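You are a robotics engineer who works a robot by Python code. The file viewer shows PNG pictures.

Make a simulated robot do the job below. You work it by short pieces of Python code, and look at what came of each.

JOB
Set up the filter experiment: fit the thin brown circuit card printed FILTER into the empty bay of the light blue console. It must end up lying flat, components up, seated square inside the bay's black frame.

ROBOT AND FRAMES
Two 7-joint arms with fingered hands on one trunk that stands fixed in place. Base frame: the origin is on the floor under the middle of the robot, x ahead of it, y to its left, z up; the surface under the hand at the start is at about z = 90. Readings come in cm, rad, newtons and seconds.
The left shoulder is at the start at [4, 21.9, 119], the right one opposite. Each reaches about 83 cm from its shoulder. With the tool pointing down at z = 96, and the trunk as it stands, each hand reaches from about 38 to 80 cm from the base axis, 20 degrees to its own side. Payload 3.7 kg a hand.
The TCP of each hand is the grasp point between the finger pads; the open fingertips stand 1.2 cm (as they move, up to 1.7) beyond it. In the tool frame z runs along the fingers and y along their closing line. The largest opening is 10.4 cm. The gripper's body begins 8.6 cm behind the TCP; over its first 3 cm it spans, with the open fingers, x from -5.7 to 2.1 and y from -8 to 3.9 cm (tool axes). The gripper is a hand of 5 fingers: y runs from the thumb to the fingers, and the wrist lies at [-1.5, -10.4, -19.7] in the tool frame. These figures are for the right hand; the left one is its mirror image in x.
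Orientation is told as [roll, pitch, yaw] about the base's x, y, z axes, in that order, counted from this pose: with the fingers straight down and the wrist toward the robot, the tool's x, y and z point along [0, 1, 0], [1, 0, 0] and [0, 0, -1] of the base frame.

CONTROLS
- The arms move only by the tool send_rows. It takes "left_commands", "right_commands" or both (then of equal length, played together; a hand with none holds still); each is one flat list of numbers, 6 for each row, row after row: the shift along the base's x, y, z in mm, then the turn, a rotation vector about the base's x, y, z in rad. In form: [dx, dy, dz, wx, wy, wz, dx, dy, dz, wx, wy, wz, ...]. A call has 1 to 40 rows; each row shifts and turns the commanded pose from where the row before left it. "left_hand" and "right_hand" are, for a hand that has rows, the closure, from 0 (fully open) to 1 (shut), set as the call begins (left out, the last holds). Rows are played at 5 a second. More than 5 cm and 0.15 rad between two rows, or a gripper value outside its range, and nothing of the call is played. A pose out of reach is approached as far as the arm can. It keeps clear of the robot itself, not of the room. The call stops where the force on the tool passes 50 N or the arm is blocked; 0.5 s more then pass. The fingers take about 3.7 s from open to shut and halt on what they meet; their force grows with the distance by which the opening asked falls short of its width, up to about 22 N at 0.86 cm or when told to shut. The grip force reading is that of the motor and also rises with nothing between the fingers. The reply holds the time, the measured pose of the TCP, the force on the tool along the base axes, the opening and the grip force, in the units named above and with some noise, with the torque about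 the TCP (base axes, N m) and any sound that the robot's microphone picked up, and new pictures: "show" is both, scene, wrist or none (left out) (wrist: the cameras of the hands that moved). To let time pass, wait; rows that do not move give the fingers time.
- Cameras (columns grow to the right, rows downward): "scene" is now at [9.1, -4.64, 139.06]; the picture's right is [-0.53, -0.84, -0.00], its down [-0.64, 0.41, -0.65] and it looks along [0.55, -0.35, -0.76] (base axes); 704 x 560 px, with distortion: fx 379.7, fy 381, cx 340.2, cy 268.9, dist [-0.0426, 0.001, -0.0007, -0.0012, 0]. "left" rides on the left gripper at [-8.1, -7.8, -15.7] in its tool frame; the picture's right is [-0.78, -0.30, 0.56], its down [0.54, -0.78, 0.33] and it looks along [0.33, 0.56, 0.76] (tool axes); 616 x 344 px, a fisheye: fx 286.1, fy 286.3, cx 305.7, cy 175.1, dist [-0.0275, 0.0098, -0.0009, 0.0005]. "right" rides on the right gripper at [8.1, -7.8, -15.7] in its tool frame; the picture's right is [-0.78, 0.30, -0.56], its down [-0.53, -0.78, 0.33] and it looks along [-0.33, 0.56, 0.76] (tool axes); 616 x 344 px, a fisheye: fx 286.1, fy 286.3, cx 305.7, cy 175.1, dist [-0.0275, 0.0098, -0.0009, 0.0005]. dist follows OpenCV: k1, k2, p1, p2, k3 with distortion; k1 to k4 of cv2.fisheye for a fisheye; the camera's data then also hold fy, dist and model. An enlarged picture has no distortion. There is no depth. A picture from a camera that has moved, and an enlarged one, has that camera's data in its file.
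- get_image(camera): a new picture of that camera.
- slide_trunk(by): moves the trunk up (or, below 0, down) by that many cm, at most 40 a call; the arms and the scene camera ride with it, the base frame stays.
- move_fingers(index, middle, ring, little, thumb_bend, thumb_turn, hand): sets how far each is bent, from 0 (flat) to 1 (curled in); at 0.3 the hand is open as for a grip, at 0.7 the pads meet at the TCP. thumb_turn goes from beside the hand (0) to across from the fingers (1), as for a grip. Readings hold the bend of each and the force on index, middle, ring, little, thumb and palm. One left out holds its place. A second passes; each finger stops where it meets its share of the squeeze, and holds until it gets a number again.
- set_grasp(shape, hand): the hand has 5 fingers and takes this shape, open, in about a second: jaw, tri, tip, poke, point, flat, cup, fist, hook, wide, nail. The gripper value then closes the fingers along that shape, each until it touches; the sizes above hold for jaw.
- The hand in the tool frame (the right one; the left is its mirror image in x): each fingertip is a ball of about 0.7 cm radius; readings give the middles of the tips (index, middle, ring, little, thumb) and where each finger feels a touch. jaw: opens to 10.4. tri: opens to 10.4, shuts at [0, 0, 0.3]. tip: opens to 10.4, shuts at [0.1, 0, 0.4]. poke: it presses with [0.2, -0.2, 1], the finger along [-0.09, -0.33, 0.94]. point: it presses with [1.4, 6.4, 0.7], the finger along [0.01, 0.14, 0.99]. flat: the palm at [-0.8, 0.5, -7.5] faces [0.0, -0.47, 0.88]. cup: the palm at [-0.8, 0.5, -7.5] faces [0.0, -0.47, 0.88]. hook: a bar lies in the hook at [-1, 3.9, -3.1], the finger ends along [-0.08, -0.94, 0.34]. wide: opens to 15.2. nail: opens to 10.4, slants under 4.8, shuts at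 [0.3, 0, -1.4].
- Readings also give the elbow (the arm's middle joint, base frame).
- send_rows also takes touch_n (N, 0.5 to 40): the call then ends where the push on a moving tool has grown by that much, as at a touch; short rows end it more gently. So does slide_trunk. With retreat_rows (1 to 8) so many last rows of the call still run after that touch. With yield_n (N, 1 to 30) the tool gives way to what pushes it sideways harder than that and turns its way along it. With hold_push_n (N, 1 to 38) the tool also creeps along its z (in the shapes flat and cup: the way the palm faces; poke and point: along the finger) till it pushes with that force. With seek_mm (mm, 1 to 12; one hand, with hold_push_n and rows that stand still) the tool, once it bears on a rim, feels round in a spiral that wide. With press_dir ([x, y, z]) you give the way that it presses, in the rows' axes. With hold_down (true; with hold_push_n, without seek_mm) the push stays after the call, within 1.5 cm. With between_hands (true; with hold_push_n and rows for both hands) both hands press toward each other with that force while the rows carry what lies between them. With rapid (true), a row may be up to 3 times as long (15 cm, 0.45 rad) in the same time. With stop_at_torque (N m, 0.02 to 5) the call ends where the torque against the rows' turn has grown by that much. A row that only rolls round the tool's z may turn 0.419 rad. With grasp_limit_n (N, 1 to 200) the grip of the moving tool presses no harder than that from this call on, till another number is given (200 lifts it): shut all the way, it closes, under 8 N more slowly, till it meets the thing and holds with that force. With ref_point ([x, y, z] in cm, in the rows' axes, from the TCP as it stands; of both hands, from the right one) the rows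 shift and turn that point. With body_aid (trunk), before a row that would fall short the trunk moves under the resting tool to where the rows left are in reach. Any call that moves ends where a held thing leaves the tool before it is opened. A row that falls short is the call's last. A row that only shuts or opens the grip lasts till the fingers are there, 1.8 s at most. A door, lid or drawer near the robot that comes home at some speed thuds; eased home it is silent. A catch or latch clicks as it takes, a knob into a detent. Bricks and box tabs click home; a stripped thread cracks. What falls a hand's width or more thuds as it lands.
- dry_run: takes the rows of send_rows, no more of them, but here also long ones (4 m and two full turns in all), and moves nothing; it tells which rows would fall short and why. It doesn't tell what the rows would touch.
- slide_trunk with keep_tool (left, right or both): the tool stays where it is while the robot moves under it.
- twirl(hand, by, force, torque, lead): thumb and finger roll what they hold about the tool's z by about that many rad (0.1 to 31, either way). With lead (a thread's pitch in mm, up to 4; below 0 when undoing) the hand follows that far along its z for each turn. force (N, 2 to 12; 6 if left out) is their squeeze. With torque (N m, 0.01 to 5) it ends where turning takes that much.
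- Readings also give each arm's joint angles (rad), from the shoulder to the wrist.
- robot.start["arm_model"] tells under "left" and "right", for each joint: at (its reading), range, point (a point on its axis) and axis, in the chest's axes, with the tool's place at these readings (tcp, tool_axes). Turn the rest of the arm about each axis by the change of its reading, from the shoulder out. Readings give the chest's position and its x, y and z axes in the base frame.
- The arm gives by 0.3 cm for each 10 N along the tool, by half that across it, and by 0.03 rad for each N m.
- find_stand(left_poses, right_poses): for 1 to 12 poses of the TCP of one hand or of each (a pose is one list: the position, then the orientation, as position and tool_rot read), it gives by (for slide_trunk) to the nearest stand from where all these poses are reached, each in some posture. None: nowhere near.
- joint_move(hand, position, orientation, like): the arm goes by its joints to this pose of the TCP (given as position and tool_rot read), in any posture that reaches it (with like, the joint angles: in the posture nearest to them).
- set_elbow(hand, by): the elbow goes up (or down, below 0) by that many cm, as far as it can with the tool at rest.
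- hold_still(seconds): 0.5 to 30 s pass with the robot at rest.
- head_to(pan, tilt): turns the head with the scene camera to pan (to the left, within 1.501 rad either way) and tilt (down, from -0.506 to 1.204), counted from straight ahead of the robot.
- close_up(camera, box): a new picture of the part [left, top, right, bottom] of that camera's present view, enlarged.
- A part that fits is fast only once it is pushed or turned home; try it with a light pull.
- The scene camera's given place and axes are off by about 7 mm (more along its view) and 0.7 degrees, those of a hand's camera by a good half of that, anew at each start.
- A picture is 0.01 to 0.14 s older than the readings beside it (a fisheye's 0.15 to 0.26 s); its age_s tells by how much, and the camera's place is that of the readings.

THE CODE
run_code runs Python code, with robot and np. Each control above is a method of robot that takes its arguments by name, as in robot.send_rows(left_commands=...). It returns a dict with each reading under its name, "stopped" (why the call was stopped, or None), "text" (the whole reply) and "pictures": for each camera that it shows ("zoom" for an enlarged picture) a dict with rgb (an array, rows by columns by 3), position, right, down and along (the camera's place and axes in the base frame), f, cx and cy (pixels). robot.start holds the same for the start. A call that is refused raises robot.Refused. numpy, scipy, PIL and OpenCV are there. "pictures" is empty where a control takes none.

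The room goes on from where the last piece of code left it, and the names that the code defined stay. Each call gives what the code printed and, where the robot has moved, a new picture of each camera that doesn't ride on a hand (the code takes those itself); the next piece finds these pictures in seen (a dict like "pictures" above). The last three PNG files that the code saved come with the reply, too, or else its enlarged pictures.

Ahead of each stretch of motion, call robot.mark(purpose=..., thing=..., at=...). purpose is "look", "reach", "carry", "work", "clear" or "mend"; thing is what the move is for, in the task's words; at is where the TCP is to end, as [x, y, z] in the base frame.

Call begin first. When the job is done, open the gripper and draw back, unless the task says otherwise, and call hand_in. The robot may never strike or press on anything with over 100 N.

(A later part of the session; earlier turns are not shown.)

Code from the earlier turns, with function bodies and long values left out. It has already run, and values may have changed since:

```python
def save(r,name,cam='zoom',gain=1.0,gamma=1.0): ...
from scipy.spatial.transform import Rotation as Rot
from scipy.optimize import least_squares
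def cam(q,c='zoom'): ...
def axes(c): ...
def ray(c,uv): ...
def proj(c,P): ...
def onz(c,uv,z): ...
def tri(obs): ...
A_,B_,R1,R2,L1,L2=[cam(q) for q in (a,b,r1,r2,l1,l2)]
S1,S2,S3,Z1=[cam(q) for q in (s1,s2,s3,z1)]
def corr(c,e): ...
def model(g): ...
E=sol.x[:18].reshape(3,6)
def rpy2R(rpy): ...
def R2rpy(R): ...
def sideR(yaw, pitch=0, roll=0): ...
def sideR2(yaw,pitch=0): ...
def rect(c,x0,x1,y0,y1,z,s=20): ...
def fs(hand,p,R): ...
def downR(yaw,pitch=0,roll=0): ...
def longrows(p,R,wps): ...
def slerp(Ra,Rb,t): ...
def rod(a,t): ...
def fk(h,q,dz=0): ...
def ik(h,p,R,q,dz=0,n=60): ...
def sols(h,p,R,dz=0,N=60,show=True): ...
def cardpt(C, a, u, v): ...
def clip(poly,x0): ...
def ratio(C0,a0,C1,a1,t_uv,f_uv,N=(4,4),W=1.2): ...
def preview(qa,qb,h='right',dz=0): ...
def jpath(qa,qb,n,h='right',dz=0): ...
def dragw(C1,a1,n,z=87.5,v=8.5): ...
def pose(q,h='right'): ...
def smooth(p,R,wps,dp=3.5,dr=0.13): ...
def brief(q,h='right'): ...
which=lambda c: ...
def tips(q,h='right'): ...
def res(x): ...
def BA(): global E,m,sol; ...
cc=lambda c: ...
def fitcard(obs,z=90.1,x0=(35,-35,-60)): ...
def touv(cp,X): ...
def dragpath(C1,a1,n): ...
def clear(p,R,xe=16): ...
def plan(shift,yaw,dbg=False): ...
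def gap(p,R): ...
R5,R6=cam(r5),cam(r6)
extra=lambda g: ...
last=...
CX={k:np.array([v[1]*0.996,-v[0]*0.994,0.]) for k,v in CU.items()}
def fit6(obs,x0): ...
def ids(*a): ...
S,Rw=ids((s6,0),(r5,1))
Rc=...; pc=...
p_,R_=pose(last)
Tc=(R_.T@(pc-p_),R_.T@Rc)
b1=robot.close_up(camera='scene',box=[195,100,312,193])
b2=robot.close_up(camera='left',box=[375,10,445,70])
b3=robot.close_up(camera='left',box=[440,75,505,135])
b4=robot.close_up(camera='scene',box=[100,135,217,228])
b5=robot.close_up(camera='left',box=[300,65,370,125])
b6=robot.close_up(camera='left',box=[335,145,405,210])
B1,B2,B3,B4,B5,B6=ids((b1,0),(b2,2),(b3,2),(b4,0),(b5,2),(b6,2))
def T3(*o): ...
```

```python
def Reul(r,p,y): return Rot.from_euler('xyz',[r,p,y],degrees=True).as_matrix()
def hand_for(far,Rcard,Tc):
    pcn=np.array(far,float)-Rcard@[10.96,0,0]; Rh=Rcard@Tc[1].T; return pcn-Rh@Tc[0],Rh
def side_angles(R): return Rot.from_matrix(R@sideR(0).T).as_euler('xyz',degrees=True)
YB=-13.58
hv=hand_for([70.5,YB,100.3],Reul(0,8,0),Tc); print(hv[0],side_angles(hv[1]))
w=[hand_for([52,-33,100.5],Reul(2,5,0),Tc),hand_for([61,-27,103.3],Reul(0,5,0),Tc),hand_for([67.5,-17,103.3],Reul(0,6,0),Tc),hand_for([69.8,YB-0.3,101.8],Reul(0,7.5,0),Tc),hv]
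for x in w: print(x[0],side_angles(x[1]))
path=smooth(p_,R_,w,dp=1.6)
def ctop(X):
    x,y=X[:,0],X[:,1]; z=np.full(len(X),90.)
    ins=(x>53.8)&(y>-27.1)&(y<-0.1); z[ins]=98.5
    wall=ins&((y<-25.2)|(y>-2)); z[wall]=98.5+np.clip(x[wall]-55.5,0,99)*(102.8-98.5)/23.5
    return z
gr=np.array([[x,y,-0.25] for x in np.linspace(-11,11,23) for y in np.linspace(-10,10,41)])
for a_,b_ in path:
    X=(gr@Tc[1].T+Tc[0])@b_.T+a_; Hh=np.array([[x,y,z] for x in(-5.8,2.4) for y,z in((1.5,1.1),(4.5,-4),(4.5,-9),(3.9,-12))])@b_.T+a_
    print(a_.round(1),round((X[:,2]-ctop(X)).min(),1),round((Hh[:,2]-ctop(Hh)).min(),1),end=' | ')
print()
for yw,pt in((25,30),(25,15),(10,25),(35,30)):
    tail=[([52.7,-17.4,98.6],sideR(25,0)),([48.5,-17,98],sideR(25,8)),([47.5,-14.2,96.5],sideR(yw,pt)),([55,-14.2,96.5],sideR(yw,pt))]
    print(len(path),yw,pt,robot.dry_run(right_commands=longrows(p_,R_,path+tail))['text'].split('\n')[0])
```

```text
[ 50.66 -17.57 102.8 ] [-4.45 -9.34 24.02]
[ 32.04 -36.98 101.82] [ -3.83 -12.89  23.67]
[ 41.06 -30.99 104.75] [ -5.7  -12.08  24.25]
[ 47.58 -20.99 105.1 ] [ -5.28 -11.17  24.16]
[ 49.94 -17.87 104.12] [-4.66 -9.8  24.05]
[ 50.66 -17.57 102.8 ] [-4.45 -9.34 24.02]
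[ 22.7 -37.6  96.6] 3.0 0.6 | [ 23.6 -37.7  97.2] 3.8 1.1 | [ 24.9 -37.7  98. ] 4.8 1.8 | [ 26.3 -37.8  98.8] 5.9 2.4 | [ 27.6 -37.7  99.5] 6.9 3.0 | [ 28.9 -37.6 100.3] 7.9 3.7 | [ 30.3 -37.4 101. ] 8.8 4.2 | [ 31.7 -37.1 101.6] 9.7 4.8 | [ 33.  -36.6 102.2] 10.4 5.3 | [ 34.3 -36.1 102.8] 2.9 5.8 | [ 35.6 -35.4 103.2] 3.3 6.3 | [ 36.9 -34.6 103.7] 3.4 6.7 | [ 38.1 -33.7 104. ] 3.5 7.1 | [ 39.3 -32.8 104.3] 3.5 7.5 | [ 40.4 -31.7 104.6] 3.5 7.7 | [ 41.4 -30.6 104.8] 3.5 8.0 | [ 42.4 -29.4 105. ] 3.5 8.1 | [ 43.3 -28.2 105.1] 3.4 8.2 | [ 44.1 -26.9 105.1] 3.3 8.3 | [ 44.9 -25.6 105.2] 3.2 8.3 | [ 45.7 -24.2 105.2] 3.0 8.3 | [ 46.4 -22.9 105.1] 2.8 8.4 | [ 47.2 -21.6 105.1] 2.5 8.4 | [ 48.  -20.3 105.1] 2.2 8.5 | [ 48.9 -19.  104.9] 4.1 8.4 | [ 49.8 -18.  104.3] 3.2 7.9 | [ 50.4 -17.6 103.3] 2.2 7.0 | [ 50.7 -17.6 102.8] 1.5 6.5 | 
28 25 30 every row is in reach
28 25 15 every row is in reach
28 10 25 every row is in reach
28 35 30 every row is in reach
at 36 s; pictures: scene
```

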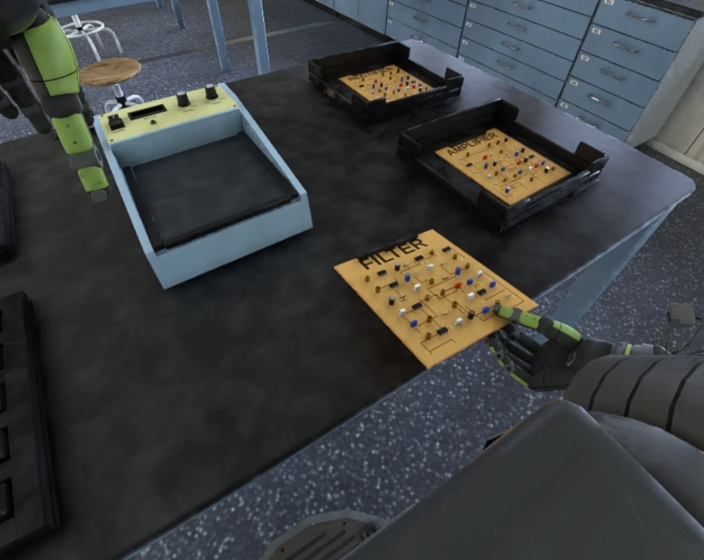

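```python
def armgap(ps):
    X=np.r_[np.linspace(ps[1],ps[3],12),np.linspace(ps[3],ps[5],12)]
    return round(float(np.linalg.norm(np.maximum(np.c_[23.6-X[:,0],X[:,2]-90],0),axis=1).min()),1)
w=[hand_for([52,-33,100.8],Reul(2,5,0),Tc),hand_for([61.5,-27.5,104.6],Reul(0,4,0),Tc),hand_for([68,-17.5,104.8],Reul(0,5,0),Tc),hand_for([70.3,YB,102.5],Reul(0,7,0),Tc)]
path=smooth(p_,R_,w,dp=1.8)
q_=np.array(last['right_joint angles'])
tail=[([52.7,-17.4,98.6],sideR(25,0)),([48.5,-17,98],sideR(25,8)),([47.5,-14.2,96.5],sideR(25,30)),([55,-14.2,96.5],sideR(25,30))]
for i,(a_,b_) in enumerate(path+tail):
    q_,ok=ik('right',np.array(a_),b_,q_); ps=fk('right',q_)[2]
    if i%3==0 or i>=len(path)-1: print(i,q_,ok,'elbow',ps[3].round(0),'wrist',ps[5].round(0),armgap(ps))
for a_,b_ in (path[-1],tail[0],tail[3]):
    print(a_,[(fk('right',q)[2][3].round(0).tolist(),armgap(fk('right',q)[2])) for q in sols('right',a_,b_,N=40,show=False)])
```

```text
0 [-0.98  0.11  1.05  2.36 -1.33  1.1  -1.12] True elbow [-21. -27. 101.] wrist [  2. -44. 103.] 25.1
3 [-0.91  0.24  1.03  2.39 -1.41  1.04 -0.96] True elbow [-19. -31.  99.] wrist [  6. -44. 105.] 23.2
6 [-0.82  0.39  0.98  2.41 -1.53  0.97 -0.77] True elbow [-16. -36.  99.] wrist [ 11. -44. 107.] 21.7
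9 [-0.7   0.55  0.86  2.43 -1.72  0.93 -0.54] True elbow [-12. -40.  98.] wrist [ 15. -42. 109.] 21.0
12 [-0.54  0.68  0.69  2.45 -1.95  0.93 -0.29] True elbow [ -7. -43.  98.] wrist [ 19. -40. 111.] 20.5
15 [-0.32  0.76  0.44  2.46 -2.18  0.98 -0.05] True elbow [ -1. -44.  97.] wrist [ 23. -36. 112.] 19.1
18 [-0.07  0.75  0.15  2.46 -2.39  1.08  0.11] True elbow [  4. -44.  96.] wrist [ 25. -31. 112.] 16.4
21 [ 0.14  0.65 -0.09  2.42 -2.57  1.18  0.19] True elbow [ 10. -41.  94.] wrist [ 28. -27. 112.] 12.8
24 [ 0.23  0.56 -0.23  2.35 -2.67  1.23  0.21] True elbow [ 12. -39.  93.] wrist [ 30. -24. 111.] 10.4
25 [ 0.29  0.56 -0.28  2.18 -2.56  1.27  0.18] True elbow [ 14. -38.  93.] wrist [ 34. -24. 109.] 8.8
26 [ 0.29  0.58 -0.3   2.3  -2.53  1.49  0.27] True elbow [ 14. -39.  94.] wrist [ 31. -23. 111.] 9.7
27 [ 0.61  0.45 -0.49  2.15 -2.42  1.97  0.4 ] True elbow [ 22. -35.  96.] wrist [ 36. -18. 115.] 6.3
28 [ 0.74  0.4  -0.52  1.85 -2.44  1.86  0.27] True elbow [ 25. -33.  98.] wrist [ 44. -18. 115.] 8.3
[ 50.42 -17.57 104.65] [([12.0, -29.0, 89.0], 8.5), ([14.0, -10.0, 91.0], 8.3), ([12.0, -37.0, 92.0], 9.8), ([14.0, -47.0, 102.0], 15.2), ([17.0, -50.0, 112.0], 21.3), ([19.0, -50.0, 118.0], 21.3), ([21.0, -47.0, 127.0], 21.2), ([22.0, -47.0, 128.0], 21.3), ([24.0, -43.0, 133.0], 21.2), ([12.0, -19.0, 88.0], 7.9), ([13.0, -43.0, 97.0], 12.2)]
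[52.7, -17.4, 98.6] [([13.0, -29.0, 89.0], 6.7), ([15.0, -13.0, 90.0], 6.6), ([14.0, -40.0, 95.0], 9.6), ([17.0, -47.0, 105.0], 15.8), ([20.0, -49.0, 115.0], 19.0), ([25.0, -43.0, 130.0], 19.0), ([14.0, -18.0, 89.0], 6.1), ([14.0, -39.0, 94.0], 8.9), ([16.0, -46.0, 101.0], 13.6), ([21.0, -49.0, 118.0], 19.0)]
[55, -14.2, 96.5] [([25.0, -30.0, 96.0], 6.2), ([27.0, -39.0, 105.0], 14.7), ([29.0, -40.0, 129.0], 25.4), ([29.0, -38.0, 131.0], 25.4), ([25.0, -34.0, 98.0], 8.5), ([27.0, -40.0, 106.0], 16.1), ([28.0, -42.0, 113.0], 23.2), ([28.0, -42.0, 122.0], 25.4), ([29.0, -38.0, 131.0], 25.4), ([29.0, -35.0, 134.0], 25.4)]
at 36 s; pictures: none, as the robot has not moved
```

```python
rows=longrows(p_,R_,path); d=robot.dry_run(right_commands=rows); print(d['text'])
def look(sb=[130,130,350,306],lb=[315,30,530,250],rb=[110,90,420,330]):
    global S,Lw,Rw
    a1_=robot.close_up(camera='scene',box=sb); save(a1_,'s.png',gamma=0.65)
    a2_=robot.close_up(camera='left',box=lb); save(a2_,'l.png',gamma=0.7)
    a3_=robot.close_up(camera='right',box=rb); save(a3_,'r.png',gamma=0.7)
    S,Lw,Rw=ids((a1_,0),(a2_,2),(a3_,1))
if d['text'].startswith('every'):
    last=robot.send_rows(right_commands=rows); brief(last); look()
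```

```text
every row is in reach
right fingertips at the last pose, as now bent (base frame): [[51.1, -17.8, 104.2], [50.3, -16.4, 104.2], [49.4, -15.1, 104.2], [47.7, -14.1, 103.8], [50.5, -17.5, 105.4]]
t 42.0 stopped None
   right_position [50.57, -17.71, 104.59]
   right_tool_rot [2.686, 1.37, -0.042]
   right_force [-0.9, 1.3, -2.3]
   right_ft_torque [-0.07, 0.2, 0.0]
   right_gripper_width 0.0
   right_grip_force 22.3
   right_shape wide
   right_bend [0.7, 0.71, 0.71, 0.72, 0.69, 1.0]
   right_finger forces [15.1, 5.3, 2.3, 0.0, 20.8, 0.0]
   right_fingertips [[0.84, 0.45, 0.41], [-1.14, 0.53, 0.33], [-2.84, 0.37, 0.0], [-4.31, 0.19, -1.14], [-0.05, -0.72, 0.19]]
   right_touch [[0.8, 0.12, 0.49], [-1.12, 0.08, 0.47], [-2.68, -0.11, 0.18], None, [0.1, -0.32, 0.11]]
   right_joint angles [0.216, 0.508, -0.183, 2.36, -2.669, 1.265, 0.147]
   right_elbow [11.78, -36.73, 92.15]
  other: {"right joints allow a turn about the tool's z of": [3.142, -0.175]} [0.08, -0.1, 118.85]
at 42 s; pictures: scene, s.png, l.png, r.png
```

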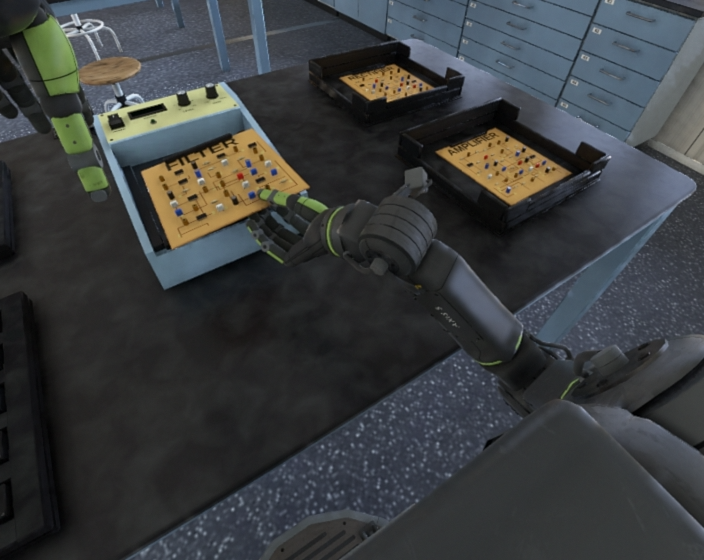

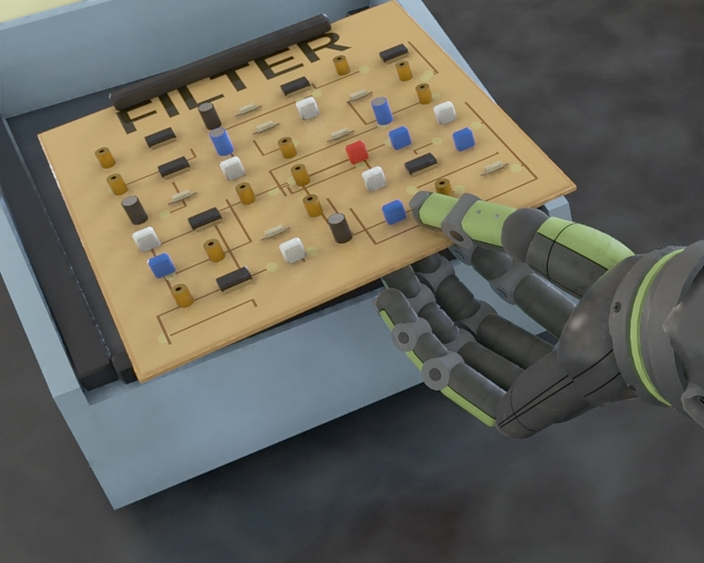

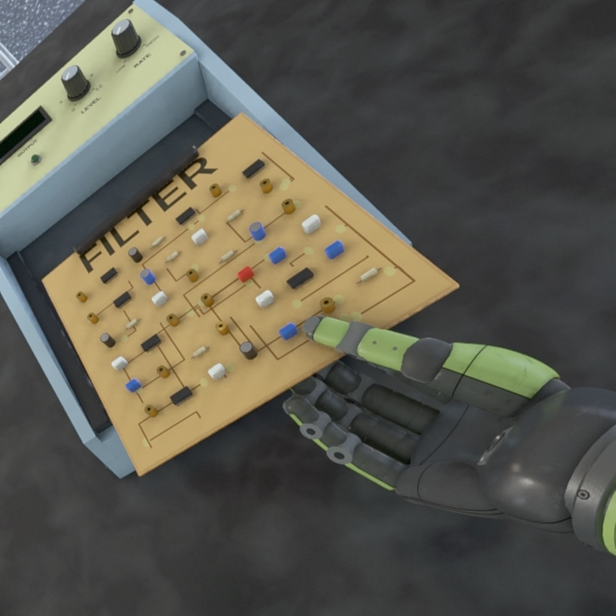

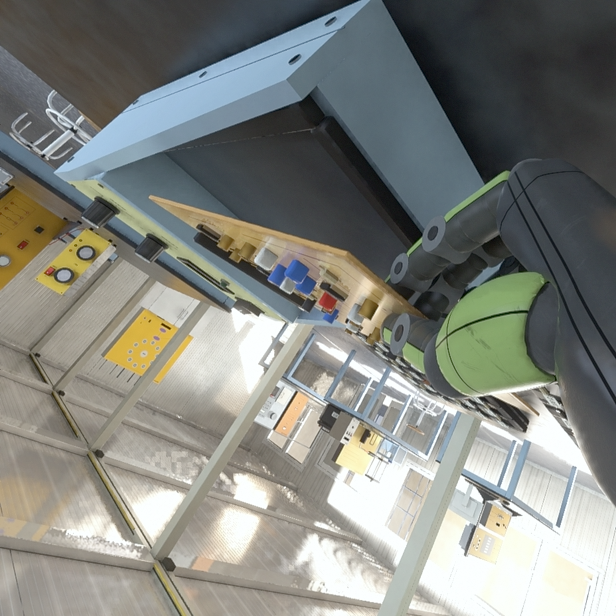

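```python
Sh,Lh,Rh_=S,Lw,Rw
obs=[(S,(37,135),'TL'),(S,(577,186),'BR'),(S,(139,378),'BL'),(Lw,(42,278),'TL'),(Lw,(241,112),'TR'),(Lw,(459,285),'BR'),(Lw,(138,474),'BL'),(Rw,(149,198),'TR'),(Rw,(345,257),'BR')]
pc,Rc=fit6(obs,[60,-13,103,0,7,0])
p_,R_=pose(last); print('tips in card',(tips(last)-pc)@Rc,'tool in card',side_angles(Rc.T@R_))
look(sb=[205,115,325,240],lb=[390,15,510,160],rb=[120,80,300,235])
```

```text
card [ 59.42 -14.1  103.91  -5.44   4.68  -1.24] res [ 0.5 -0.9 -1.  -4.  -0.7  0.7 -1.4  1.5 -0.9 -2.   0.8 -2.  -0.2  2.   0.2 -2.7  3.3 -1.3]
{'TL': array([ 70.48,  -4.44, 102.08]), 'TR': array([ 70.2 , -24.23, 103.96]), 'BR': array([ 48.37, -23.76, 105.74]), 'BL': array([ 48.64,  -3.97, 103.87])}
tips in card [[ -7.98  -4.34  -0.68]
 [ -8.82  -2.56  -0.85]
 [ -9.84  -1.15  -0.85]
 [-11.48  -0.27  -1.06]
 [ -8.85  -3.72   0.34]] tool in card [ -2.08 -16.85  24.46]
at 42 s; pictures: s.png, l.png, r.png
```

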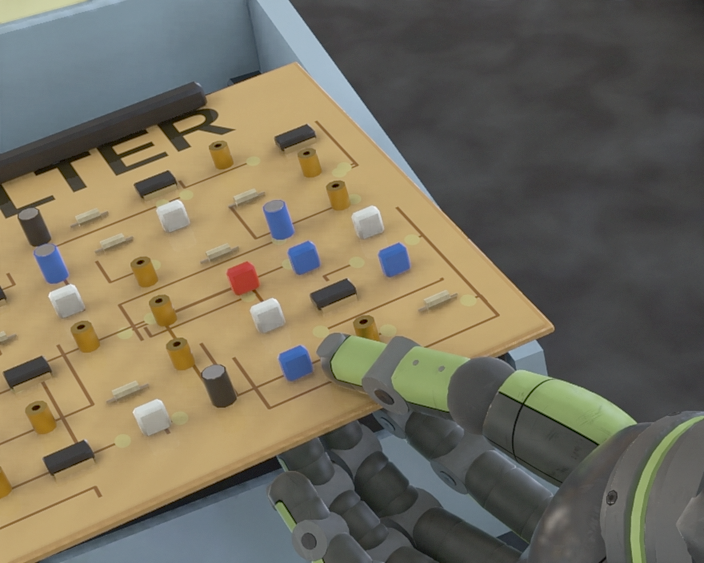

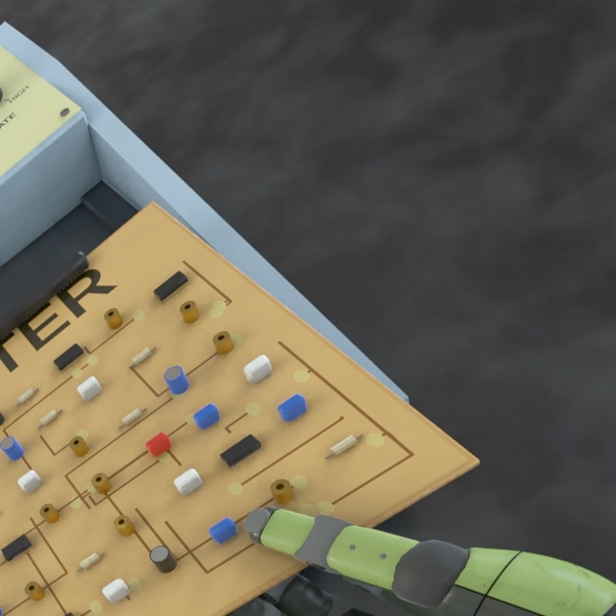

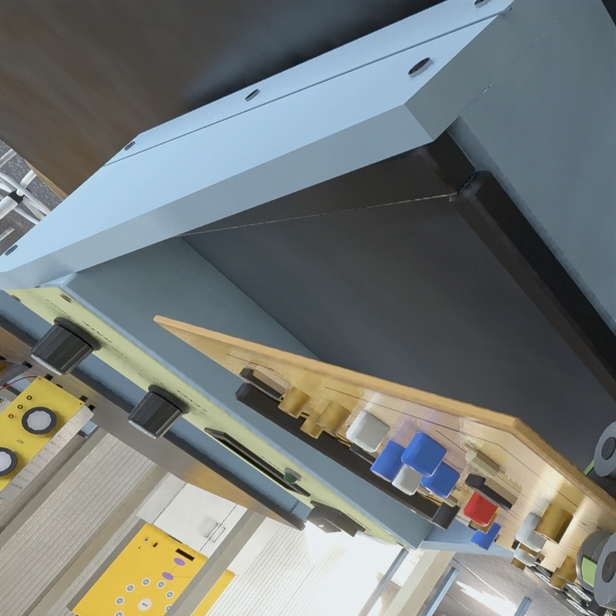

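```python
def cmodel(g):
    ox,oy,oa,W,zb,xt,zt,bi,bw,bz,bk,fz,sx,sw,sz=g
    O=lambda u,v,z:np.array([ox+u*np.cos(oa)-v*np.sin(oa),oy+u*np.sin(oa)+v*np.cos(oa),z])
    d={}
    for s_,n in((1,'l'),(-1,'r')):
        d['bot'+n]=O(0,s_*W/2,zb); d['top'+n]=O(xt,s_*W/2,zt); d['bar'+n]=O(bi,s_*bw/2,bz); d['rail'+n]=O(bk,s_*(bw/2+.1),bz); d['floor'+n]=O(bk,s_*bw/2,fz); d['scr'+n]=O(sx,s_*sw/2,sz)
    return d
cg0=np.array([54.2,-13.6,0,26.5,91.6,1.4,98.35,2.5,20.55,98.4,25,98,26.5,22.8,103.3])
cobs=[(B1,(256,211),'floorr'),(B2,(224,309),'floorr'),(B1,(257,200),'railr'),(B2,(226,296),'railr'),(B4,(192,198),'floorl'),(B5,(210,280),'floorl'),(B4,(183,189),'raill'),(B5,(199,276),'raill'),
(B1,(239,38),'scrr'),(B2,(189,117),'scrr'),(B4,(71,38),'scrl'),(B5,(49,156),'scrl'),(S2,(436,271),'barr'),(B3,(281,321),'barr'),(S1,(234,222),'barl'),(B6,(304,268),'barl'),
(S2,(552,260),'topr'),(B3,(442,272),'topr'),(S1,(123,299),'topl'),(B6,(201,396),'topl'),(S2,(590,467),'botr'),(B3,(471,459),'botr'),(S1,(238,508),'botl'),(B6,(356,543),'botl'),
(R6,(588,302),'botl'),(R6,(359,185),'botr'),(R6,(548,376),'topl'),(R6,(290,280),'topr'),(R2,(82,315),'botl'),(R2,(381,525),'botr'),(R2,(105,235),'topl'),(R2,(423,473),'topr'),(R2,(315,66),'scrl'),(R2,(527,261),'scrr'),
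(Rw,(404,105),'topr'),(Rw,(451,199),'barr'),(Rw,(66,297),'scrr'),(Lw,(65,112),'scrr'),(Lw,(409,398),'topr'),(Sh,(114,509),'botl'),(Sh,(54,398),'topl'),(S,(543,349),'topr')]
kobs=obs+[(S,(299,63),'TR'),(S,(554,326),'BR'),(Lw,(154,202),'TR'),(Lw,(480,461),'BR'),(Rw,(153,319),'TR'),(Rw,(512,430),'BR')]
def joint(cobs,kobs,x0):
    def f(x):
        E_=x[:18].reshape(3,6); mm=cmodel(x[18:33]); Rk=Reul(*x[36:39]); out=[]
        for c,uv,k in cobs: out+=list((proj(corr(c,E_[c['id']]),mm[k])[0]-uv)/max(1.2,c['f']*0.0014))
        for c,uv,k in kobs: out+=list((proj(corr(c,E_[c['id']]),x[33:36]+Rk@CX[k])[0]-uv)/max(1.2,c['f']*0.0014))
        for i,(sp,sr) in enumerate([(0.3,0.006),(0.15,0.004),(0.3,0.005)]): out+=list((E_[i,:3]-E[i,:3]*(i<2))/sp)+list((E_[i,3:]-E[i,3:]*(i<2))/sr)
        return np.array(out)
    s_=least_squares(f,np.r_[E.ravel(),cg0,x0]); x=s_.x
    print('cost',s_.cost,len(s_.fun),'max',np.abs(s_.fun).max()); mm=cmodel(x[18:33]); print({k:v.round(2).tolist() for k,v in mm.items()},'yaw',np.degrees(x[20]))
    Rk=Reul(*x[36:39]); print('card',x[33:39],{k:(x[33:36]+Rk@v).round(2).tolist() for k,v in CX.items()})
    return x
xj=joint(cobs,kobs,[59.4,-14,104,-5,5,-1]); print(xj[:18].reshape(3,6)-E)
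```

```text
cost 27.979273689007233 132 max 2.2700705695723906
{'botl': [54.63, -0.14, 91.46], 'topl': [56.1, -0.15, 98.31], 'barl': [57.08, -3.14, 98.51], 'raill': [79.98, -3.14, 98.51], 'floorl': [79.98, -3.24, 98.18], 'scrl': [81.22, -2.14, 103.42], 'botr': [54.5, -26.86, 91.46], 'topr': [55.98, -26.87, 98.31], 'barr': [56.99, -23.88, 98.51], 'railr': [79.88, -24.09, 98.51], 'floorr': [79.88, -23.99, 98.18], 'scrr': [81.12, -25.1, 103.42]} yaw -0.26022286227185787
card [ 59.82 -14.05 103.82  -4.88   4.49  -1.56] {'TL': [70.94, -4.44, 102.12], 'TR': [70.53, -24.25, 103.8], 'BR': [48.69, -23.65, 105.52], 'BL': [49.1, -3.85, 103.83]}
[[-0.35 -0.06 -0.07  0.    0.    0.  ]
 [ 0.11 -0.25 -0.09 -0.   -0.    0.  ]
 [-0.15 -0.13  0.04  0.   -0.    0.  ]]
at 42 s; pictures: none, as the robot has not moved
```

```python
E0=E.copy(); EJ=xj[:18].reshape(3,6); cc=lambda c:corr(c,EJ[c['id']]); MM=cmodel(xj[18:33])
pc,Rc=xj[33:36],Reul(*xj[36:39]); Tc=(R_.T@(pc-p_),R_.T@Rc)
tg=hand_for([72,-13.58,99.5],Reul(0,6,-0.2),Tc); print(tg[0],side_angles(tg[1]))
rows=longrows(p_,R_,smooth(p_,R_,[tg],dp=0.8)); d=robot.dry_run(right_commands=rows); print(d['text'])
if d['text'].startswith('every'):
    last=robot.send_rows(right_commands=rows); brief(last); look(sb=[120,125,330,293],lb=[315,30,515,235],rb=[110,90,380,290])
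```

```text
[ 51.93 -17.41 101.33] [  0.01 -11.    24.12]
every row is in reach
right fingertips at the last pose, as now bent (base frame): [[52.6, -17.8, 100.9], [51.8, -16.1, 100.9], [50.7, -14.7, 101.0], [49.0, -13.8, 100.9], [51.8, -17.2, 102.1]]
t 43.9 stopped None
   right_position [51.71, -17.2, 101.47]
   right_tool_rot [-3.118, 1.382, 0.446]
   right_force [-0.5, 0.3, -2.6]
   right_ft_torque [-0.06, 0.17, -0.04]
   right_gripper_width 0.0
   right_grip_force 21.9
   right_shape wide
   right_bend [0.7, 0.71, 0.71, 0.72, 0.7, 1.0]
   right_finger forces [16.1, 4.4, 1.5, 0.1, 20.2, 0.0]
   right_fingertips [[0.47, 0.58, 0.44], [-1.06, 0.47, 0.28], [-2.7, 0.31, -0.01], [-4.31, 0.19, -1.14], [-0.05, -0.72, 0.19]]
   right_touch [[0.44, 0.14, 0.64], [-0.96, 0.02, 0.54], [-2.63, -0.32, 0.13], None, [-0.01, -0.21, 0.15]]
   right_joint angles [0.157, 0.48, -0.178, 2.264, -2.625, 1.124, 0.12]
   right_elbow [10.18, -36.24, 91.42]
  other: {"right joints allow a turn about the tool's z of": [3.316, -0.175]} [0.07, -0.09, 118.85]
at 44 s; pictures: scene, s.png, l.png, r.png
```

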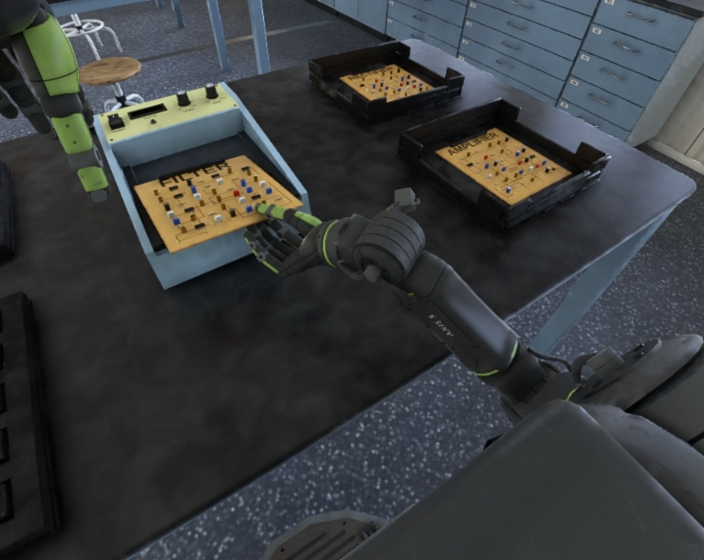

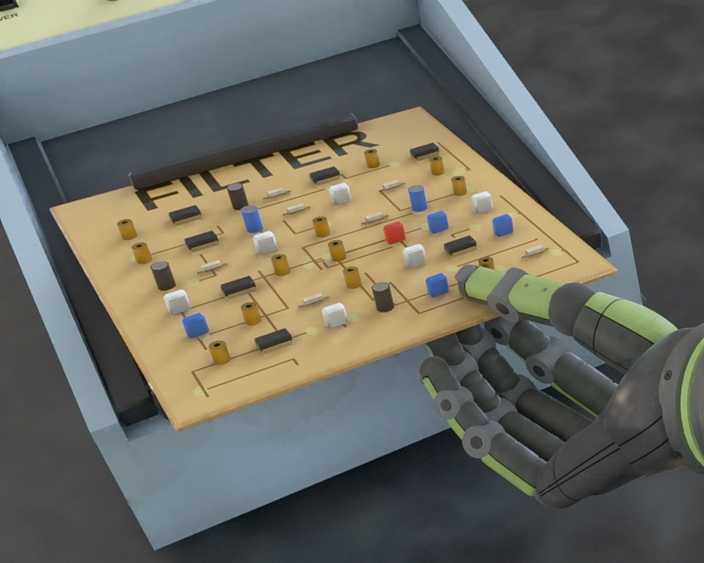

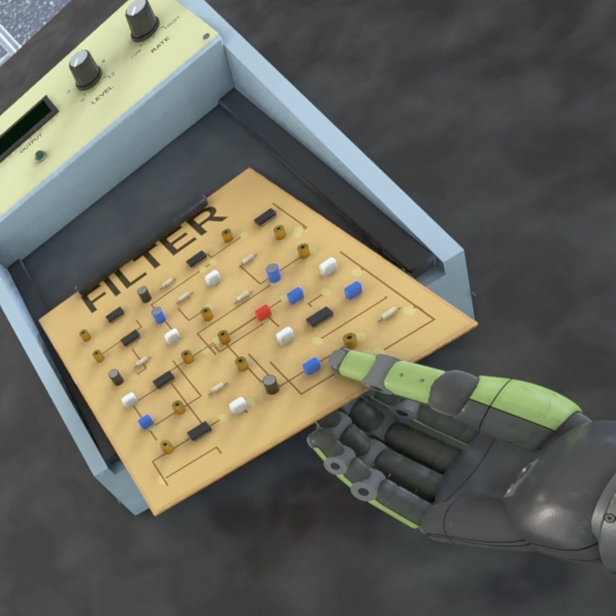

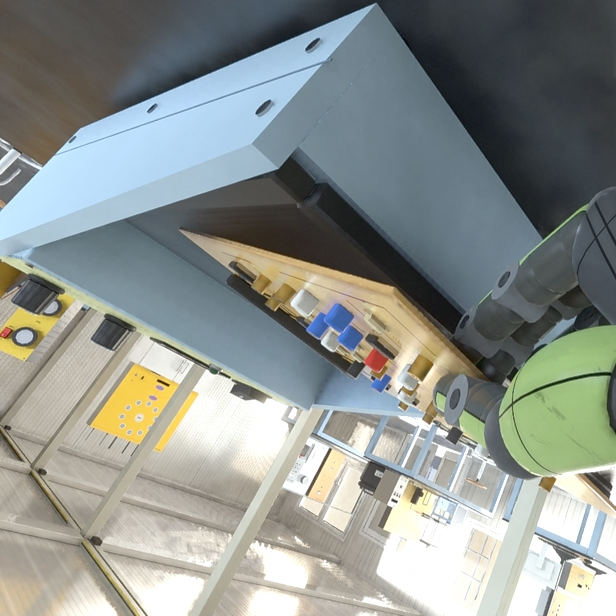

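```python
cobs2=cobs+[(Rw,(251,143),'topr'),(Rw,(376,3),'botr'),(Rw,(299,206),'barr'),(Lw,(464,249),'topr'),(Lw,(206,36),'scrr'),(Lw,(97,479),'topl'),(Lw,(136,515),'botl'),(S,(155,549),'botl'),(S,(92,433),'topl'),(S,(628,230),'topr')]
kobs=[(S,(50,208),'TL'),(S,(420,106),'TR'),(S,(618,269),'BR'),(S,(177,427),'BL'),(Lw,(39,319),'TL'),(Lw,(249,167),'TR'),(Lw,(478,323),'BR'),(Lw,(155,514),'BL'),(Rw,(179,231),'TR'),(Rw,(390,293),'BR')]
xj=joint(cobs2,kobs,[61,-13.5,101,0,6,0]); EJ=xj[:18].reshape(3,6)
p_,R_=pose(last); pc,Rc=xj[33:36],Reul(*xj[36:39]); print((tips(last)-pc)@Rc,side_angles(R_),side_angles(Rc.T@R_))
```

```text
cost 62.903904501350894 142 max 3.4110919912012605
{'botl': [54.89, 0.02, 91.25], 'topl': [56.39, 0.01, 98.16], 'barl': [57.34, -3.01, 98.38], 'raill': [80.28, -3.03, 98.38], 'floorl': [80.28, -3.13, 98.06], 'scrl': [81.5, -2.02, 103.37], 'botr': [54.75, -26.8, 91.25], 'topr': [56.25, -26.8, 98.16], 'barr': [57.23, -23.8, 98.38], 'railr': [80.17, -24.02, 98.38], 'floorr': [80.17, -23.92, 98.06], 'scrr': [81.38, -25.04, 103.37]} yaw -0.301884606317364
card [ 60.94 -12.74 100.46   4.4    7.87   3.05] {'TL': [71.35, -2.26, 99.71], 'TR': [72.2, -22.06, 98.2], 'BR': [50.53, -23.22, 101.2], 'BL': [49.68, -3.41, 102.71]}
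[[ -8.77  -4.25  -0.36]
 [ -9.49  -2.89  -0.48]
 [-10.39  -1.48  -0.6 ]
 [-12.    -0.41  -0.99]
 [ -9.58  -3.86   0.75]] [  0.26 -10.81  24.18] [ -6.98 -16.45  23.14]
at 44 s; pictures: none, as the robot has not moved
```

```python
Rt=Reul(-1.0,0.3,-3.3)@R_; pt=p_+[0.5,-0.15,-0.1]
last=robot.send_rows(right_commands=longrows(p_,R_,smooth(p_,R_,[(pt,Rt)],dp=0.5,dr=0.02))); brief(last); look(sb=[120,125,330,293],lb=[315,30,515,235],rb=[110,90,380,290])
```

```text
t 45.4 stopped None
   right_position [52.23, -17.49, 101.38]
   right_tool_rot [3.063, 1.385, 0.289]
   right_force [-0.3, -1.2, -1.2]
   right_ft_torque [-0.1, 0.14, 0.01]
   right_gripper_width 0.0
   right_grip_force 22.2
   right_shape wide
   right_bend [0.7, 0.71, 0.71, 0.72, 0.7, 1.0]
   right_finger forces [13.9, 5.9, 1.8, 0.0, 20.2, 0.0]
   right_fingertips [[0.43, 0.6, 0.38], [-1.06, 0.47, 0.28], [-2.7, 0.31, -0.01], [-4.31, 0.19, -1.14], [-0.05, -0.72, 0.19]]
   right_touch [[0.47, 0.13, 0.52], [-1.01, 0.09, 0.47], [-2.63, -0.15, 0.08], None, [0.0, -0.17, 0.13]]
   right_joint angles [0.169, 0.443, -0.199, 2.265, -2.723, 1.161, 0.152]
   right_elbow [10.92, -35.19, 90.87]
  other: {"right joints allow a turn about the tool's z of": [3.142, 0.0]} [0.07, -0.09, 118.85]
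at 45 s; pictures: scene, s.png, l.png, r.png
```

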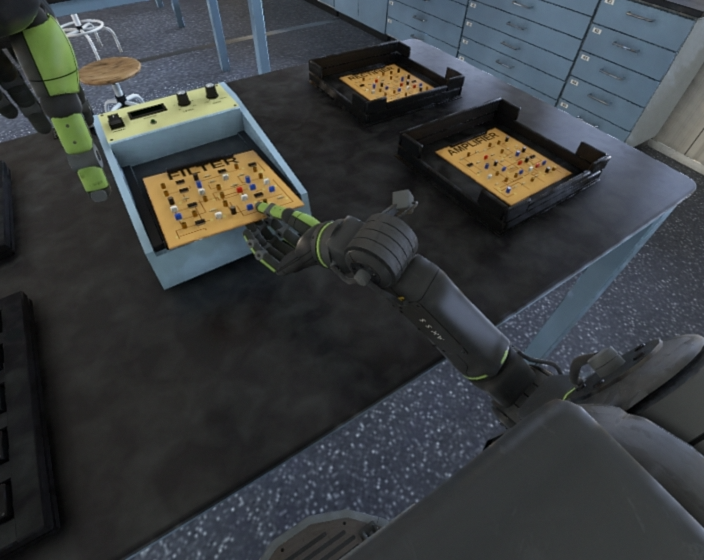

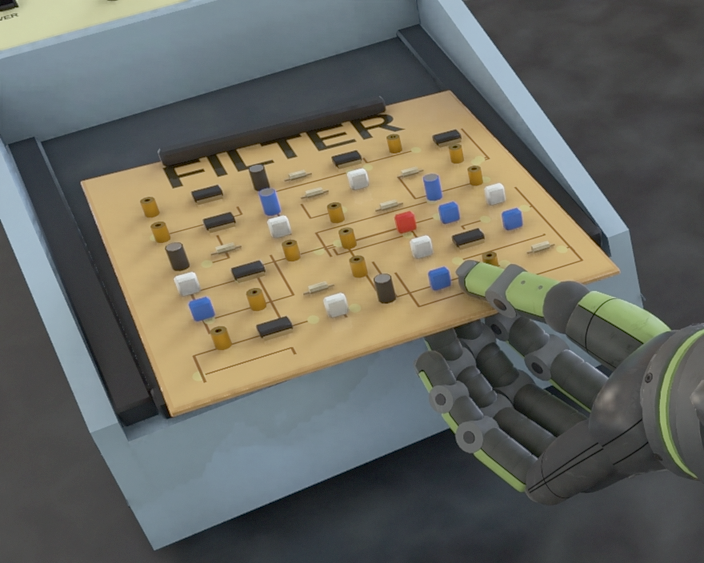

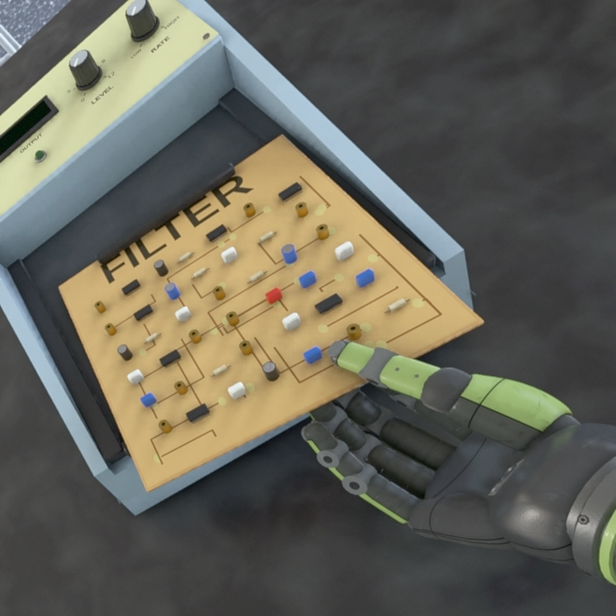

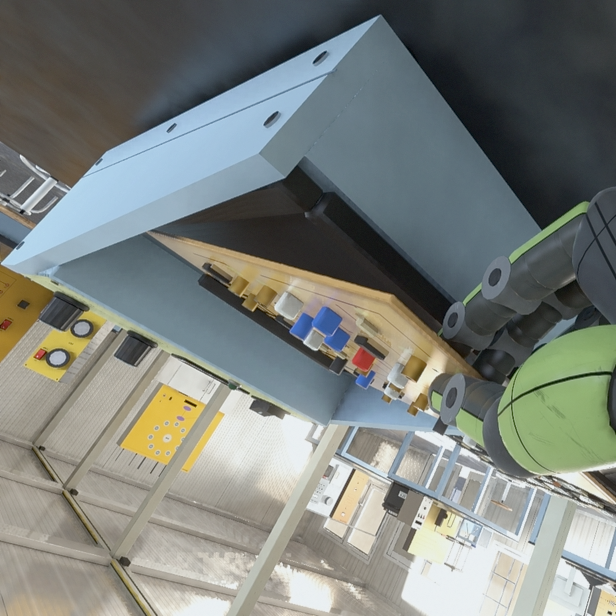

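```python
cfix=[(Lw,(464,249),'topr'),(Lw,(206,36),'scrr'),(Lw,(97,479),'topl'),(Lw,(136,515),'botl'),(S,(155,549),'botl'),(S,(92,433),'topl'),(S,(628,230),'topr')]
cobs2=cobs+[(Rw,(260,152),'topr'),(Rw,(380,15),'botr'),(Rw,(305,213),'barr')]+cfix
kobs=[(S,(80,182),'TL'),(S,(451,89),'TR'),(S,(621,269),'BR'),(S,(170,413),'BL'),(Lw,(58,287),'TL'),(Lw,(283,134),'TR'),(Lw,(484,321),'BR'),(Lw,(147,490),'BL'),(Rw,(146,233),'TR'),(Rw,(388,301),'BR')]
xj=joint(cobs2,kobs,[61,-13.5,101,0,6,0]); EJ=xj[:18].reshape(3,6)
p_,R_=pose(last); pc,Rc=xj[33:36],Reul(*xj[36:39]); print((tips(last)-pc)@Rc,side_angles(R_),side_angles(Rc.T@R_))
```

```text
cost 100.10979233673719 142 max 5.44617741686148
{'botl': [54.69, -0.16, 91.46], 'topl': [56.16, -0.17, 98.29], 'barl': [57.13, -3.15, 98.5], 'raill': [80.03, -3.16, 98.5], 'floorl': [80.03, -3.26, 98.19], 'scrl': [81.27, -2.17, 103.44], 'botr': [54.56, -26.83, 91.46], 'topr': [56.02, -26.84, 98.29], 'barr': [57.03, -23.87, 98.5], 'railr': [79.92, -24.09, 98.5], 'floorr': [79.92, -23.99, 98.19], 'scrr': [81.16, -25.09, 103.44]} yaw -0.28804909898670467
card [ 61.61 -14.09 100.64   1.16   6.1   -3.23] {'TL': [73.06, -4.79, 99.67], 'TR': [71.9, -24.63, 99.27], 'BR': [50.15, -23.4, 101.6], 'BL': [51.31, -3.56, 102.0]}
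[[ -8.52  -4.13  -0.59]
 [ -9.25  -2.82  -0.61]
 [-10.22  -1.46  -0.66]
 [-11.89  -0.46  -0.97]
 [ -9.25  -3.83   0.58]] [ -0.85 -10.61  21.14] [ -4.55 -15.66  25.27]
at 45 s; pictures: none, as the robot has not moved
```

```python
look(sb=[120,125,330,293],lb=[315,30,515,235],rb=[110,90,380,290]); print(S['age_s'],Lw['age_s'],Rw['age_s'])
```

```text
0.05 0.224 0.239
at 45 s; pictures: s.png, l.png, r.png
```

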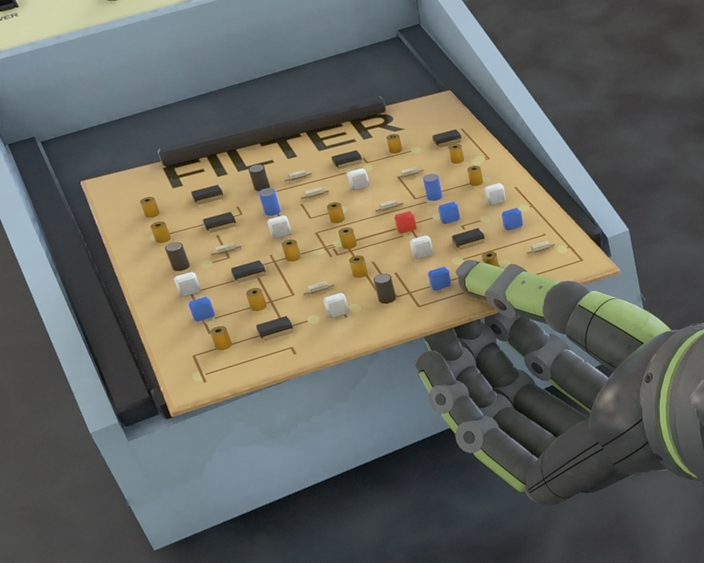

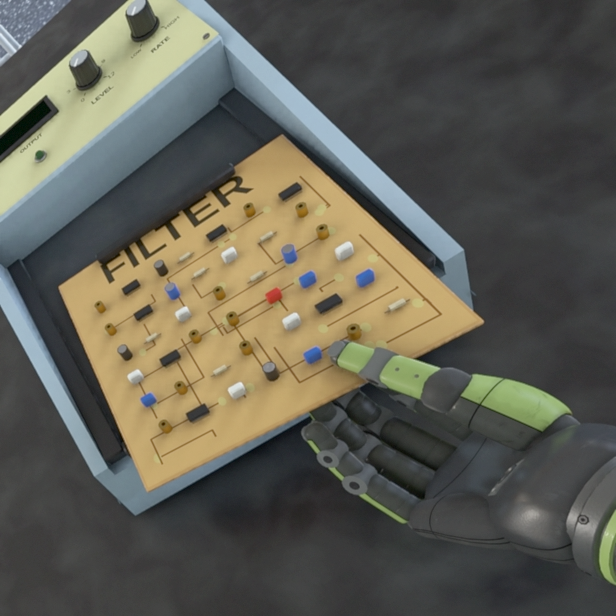

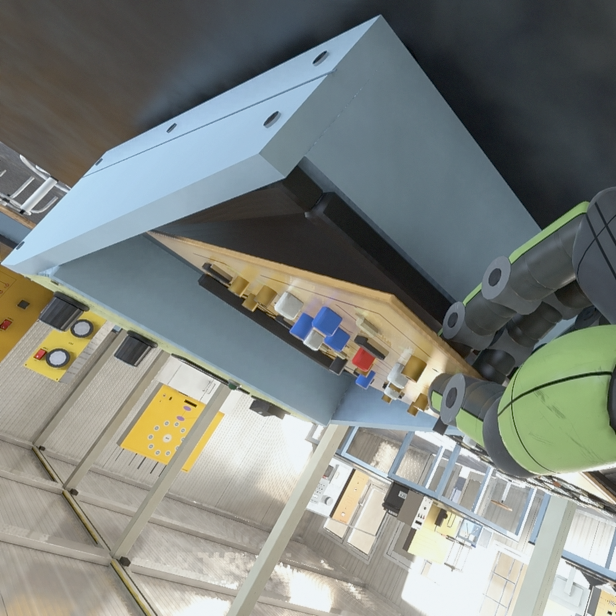

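```python
fit6(kobs[:4],[61,-13.5,101,0,6,0]); fit6(kobs[4:8],[61,-13.5,101,0,6,0]); fit6(kobs[4:],[61,-13.5,101,0,6,0])
last=robot.hold_still(seconds=0.8); brief(last); look(sb=[120,125,330,293],lb=[315,30,515,235],rb=[110,90,380,290])
```

```text
card [ 61.14 -13.81 100.8    2.58   6.99  -1.96] res [ 0.4 -0.5 -0.5  0.4  0.3 -0.3 -0.2  0.3]
{'TL': array([72.4 , -4.26, 99.91]), 'TR': array([ 71.61, -24.11,  99.03]), 'BR': array([ 49.87, -23.36, 101.69]), 'BL': array([ 50.66,  -3.52, 102.58])}
card [ 61.72 -14.25 100.55   0.56   6.13  -3.86] res [ 0.6 -0.8 -0.4  0.4  0.1 -0.2 -0.2  0.6]
{'TL': array([73.27, -5.07, 99.48]), 'TR': array([ 71.91, -24.9 ,  99.29]), 'BR': array([ 50.17, -23.43, 101.63]), 'BL': array([ 51.53,  -3.6 , 101.82])}
card [ 61.66 -14.19 100.64   0.77   5.83  -3.68] res [-0.9 -0.6 -1.6  0.4  0.2  0.7 -0.1  1.7 -1.3 -1.9 -0.4  0.3]
{'TL': array([73.18, -4.98, 99.66]), 'TR': array([ 71.88, -24.81,  99.39]), 'BR': array([ 50.13, -23.41, 101.61]), 'BL': array([ 51.43,  -3.58, 101.88])}
t 46.2 stopped None
   right_position [52.23, -17.49, 101.35]
   right_tool_rot [3.069, 1.387, 0.296]
   right_force [0.0, -0.6, -2.1]
   right_mean force [-0.18, -0.02, -1.95]
   right_ft_torque [-0.05, 0.2, -0.01]
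   right_gripper_width 0.0
   right_grip_force 22.0
   right_shape wide
   right_bend [0.69, 0.71, 0.71, 0.72, 0.7, 1.0]
   right_finger forces [16.0, 4.6, 1.6, 0.1, 20.3, 0.1]
   right_fingertips [[0.71, 0.64, 0.51], [-1.06, 0.47, 0.28], [-2.7, 0.31, -0.01], [-4.31, 0.19, -1.14], [0.12, -0.71, 0.31]]
   right_touch [[0.71, 0.19, 0.53], [-1.05, 0.05, 0.52], [-2.73, -0.16, 0.09], None, [0.13, -0.23, 0.03]]
   right_joint angles [0.169, 0.443, -0.199, 2.265, -2.721, 1.161, 0.152]
   right_elbow [10.92, -35.19, 90.87]
  other: {'left_mean force': [-0.1, 0.46, 0.03]} [0.08, -0.09, 118.85]
at 46 s; pictures: scene, s.png, l.png, r.png
```

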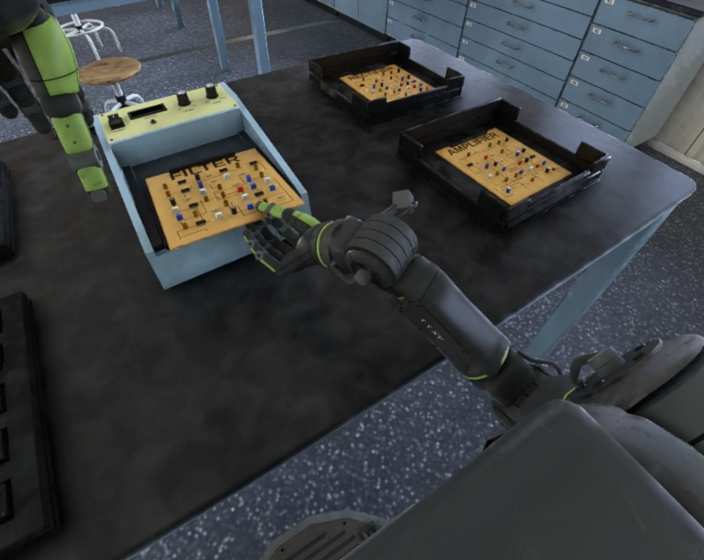

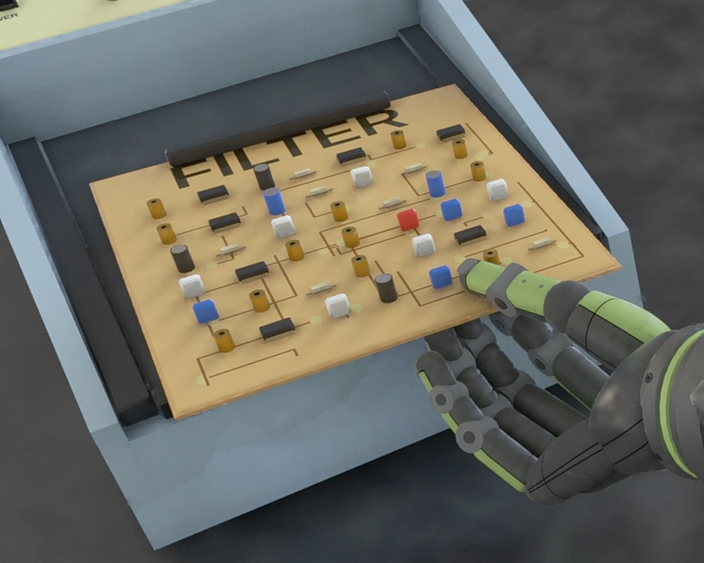

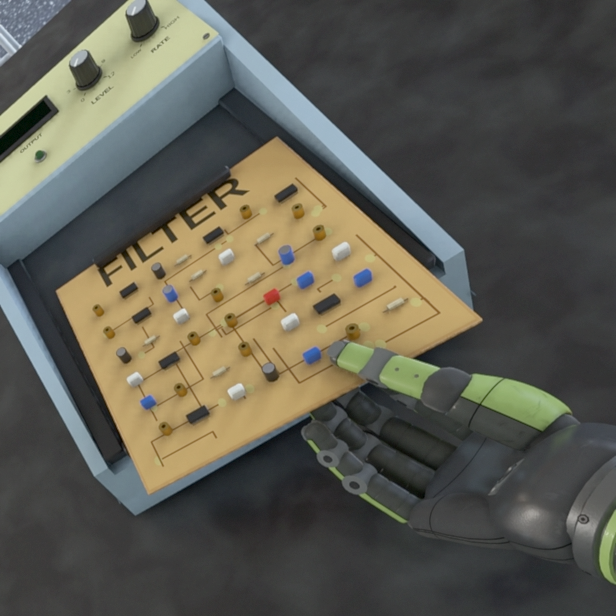

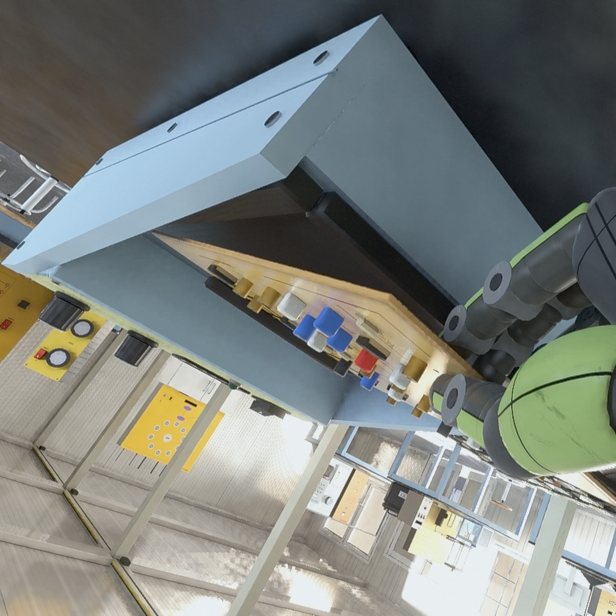

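```python
fit6([(S,(89,185),'TL'),(S,(456,84),'TR'),(S,(622,265),'BR'),(S,(175,415),'BL')],[61,-13.5,101,0,6,0])
fit6([(Lw,(56,290),'TL'),(Lw,(277,136),'TR'),(Lw,(483,319),'BR'),(Lw,(148,493),'BL')],[61,-13.5,101,0,6,0])
p_,R_=pose(last)
w=[(p_+[0.1,0.0,-0.3],sideR(23.7,-10,-0.8)),(p_+[0.25,0.0,-1.2],sideR(24.0,-6.5,-0.8))]
last=robot.send_rows(right_commands=longrows(p_,R_,smooth(p_,R_,w,dp=0.4,dr=0.018))); brief(last); look(sb=[120,125,330,293],lb=[315,30,515,235],rb=[110,90,380,290])
```

```text
card [ 61.32 -14.05 100.63   0.97   7.    -2.56] res [ 0.7 -1.  -0.8  0.9  0.3 -0.7 -0.3  0.8]
{'TL': array([72.65, -4.61, 99.46]), 'TR': array([ 71.72, -24.47,  99.13]), 'BR': array([ 49.99, -23.49, 101.8 ]), 'BL': array([ 50.92,  -3.64, 102.13])}
card [ 61.68 -14.07 100.58   0.5    6.11  -2.93] res [-0.1 -0.1  0.2  0.1 -0.1 -0.2  0.1  0.2]
{'TL': array([73.08, -4.7 , 99.5 ]), 'TR': array([ 72.04, -24.55,  99.33]), 'BR': array([ 50.28, -23.43, 101.66]), 'BL': array([ 51.32,  -3.58, 101.84])}
t 48.3 stopped None
   right_position [52.5, -17.34, 100.13]
   right_tool_rot [2.987, 1.457, 0.264]
   right_force [-0.1, 0.6, -1.1]
   right_ft_torque [-0.11, 0.02, 0.04]
   right_gripper_width 0.0
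   right_grip_force 22.4
   right_shape wide
   right_bend [0.7, 0.7, 0.71, 0.72, 0.7, 1.0]
   right_finger forces [12.2, 4.6, 2.7, 0.1, 18.4, 0.0]
   right_fingertips [[0.49, 0.43, 0.41], [-1.15, 0.57, 0.34], [-2.68, 0.37, -0.02], [-4.31, 0.19, -1.14], [-0.05, -0.7, 0.19]]
   right_touch [[0.6, 0.09, 0.47], [-1.09, -0.02, 0.52], [-2.65, -0.13, 0.21], None, [0.03, -0.24, 0.2]]
   right_joint angles [0.209, 0.483, -0.211, 2.222, -2.632, 1.199, 0.12]
   right_elbow [11.74, -36.21, 91.73]
  other: {"right joints allow a turn about the tool's z of": [3.142, -0.175]} [0.07, -0.09, 118.85]
at 48 s; pictures: scene, s.png, l.png, r.png
```

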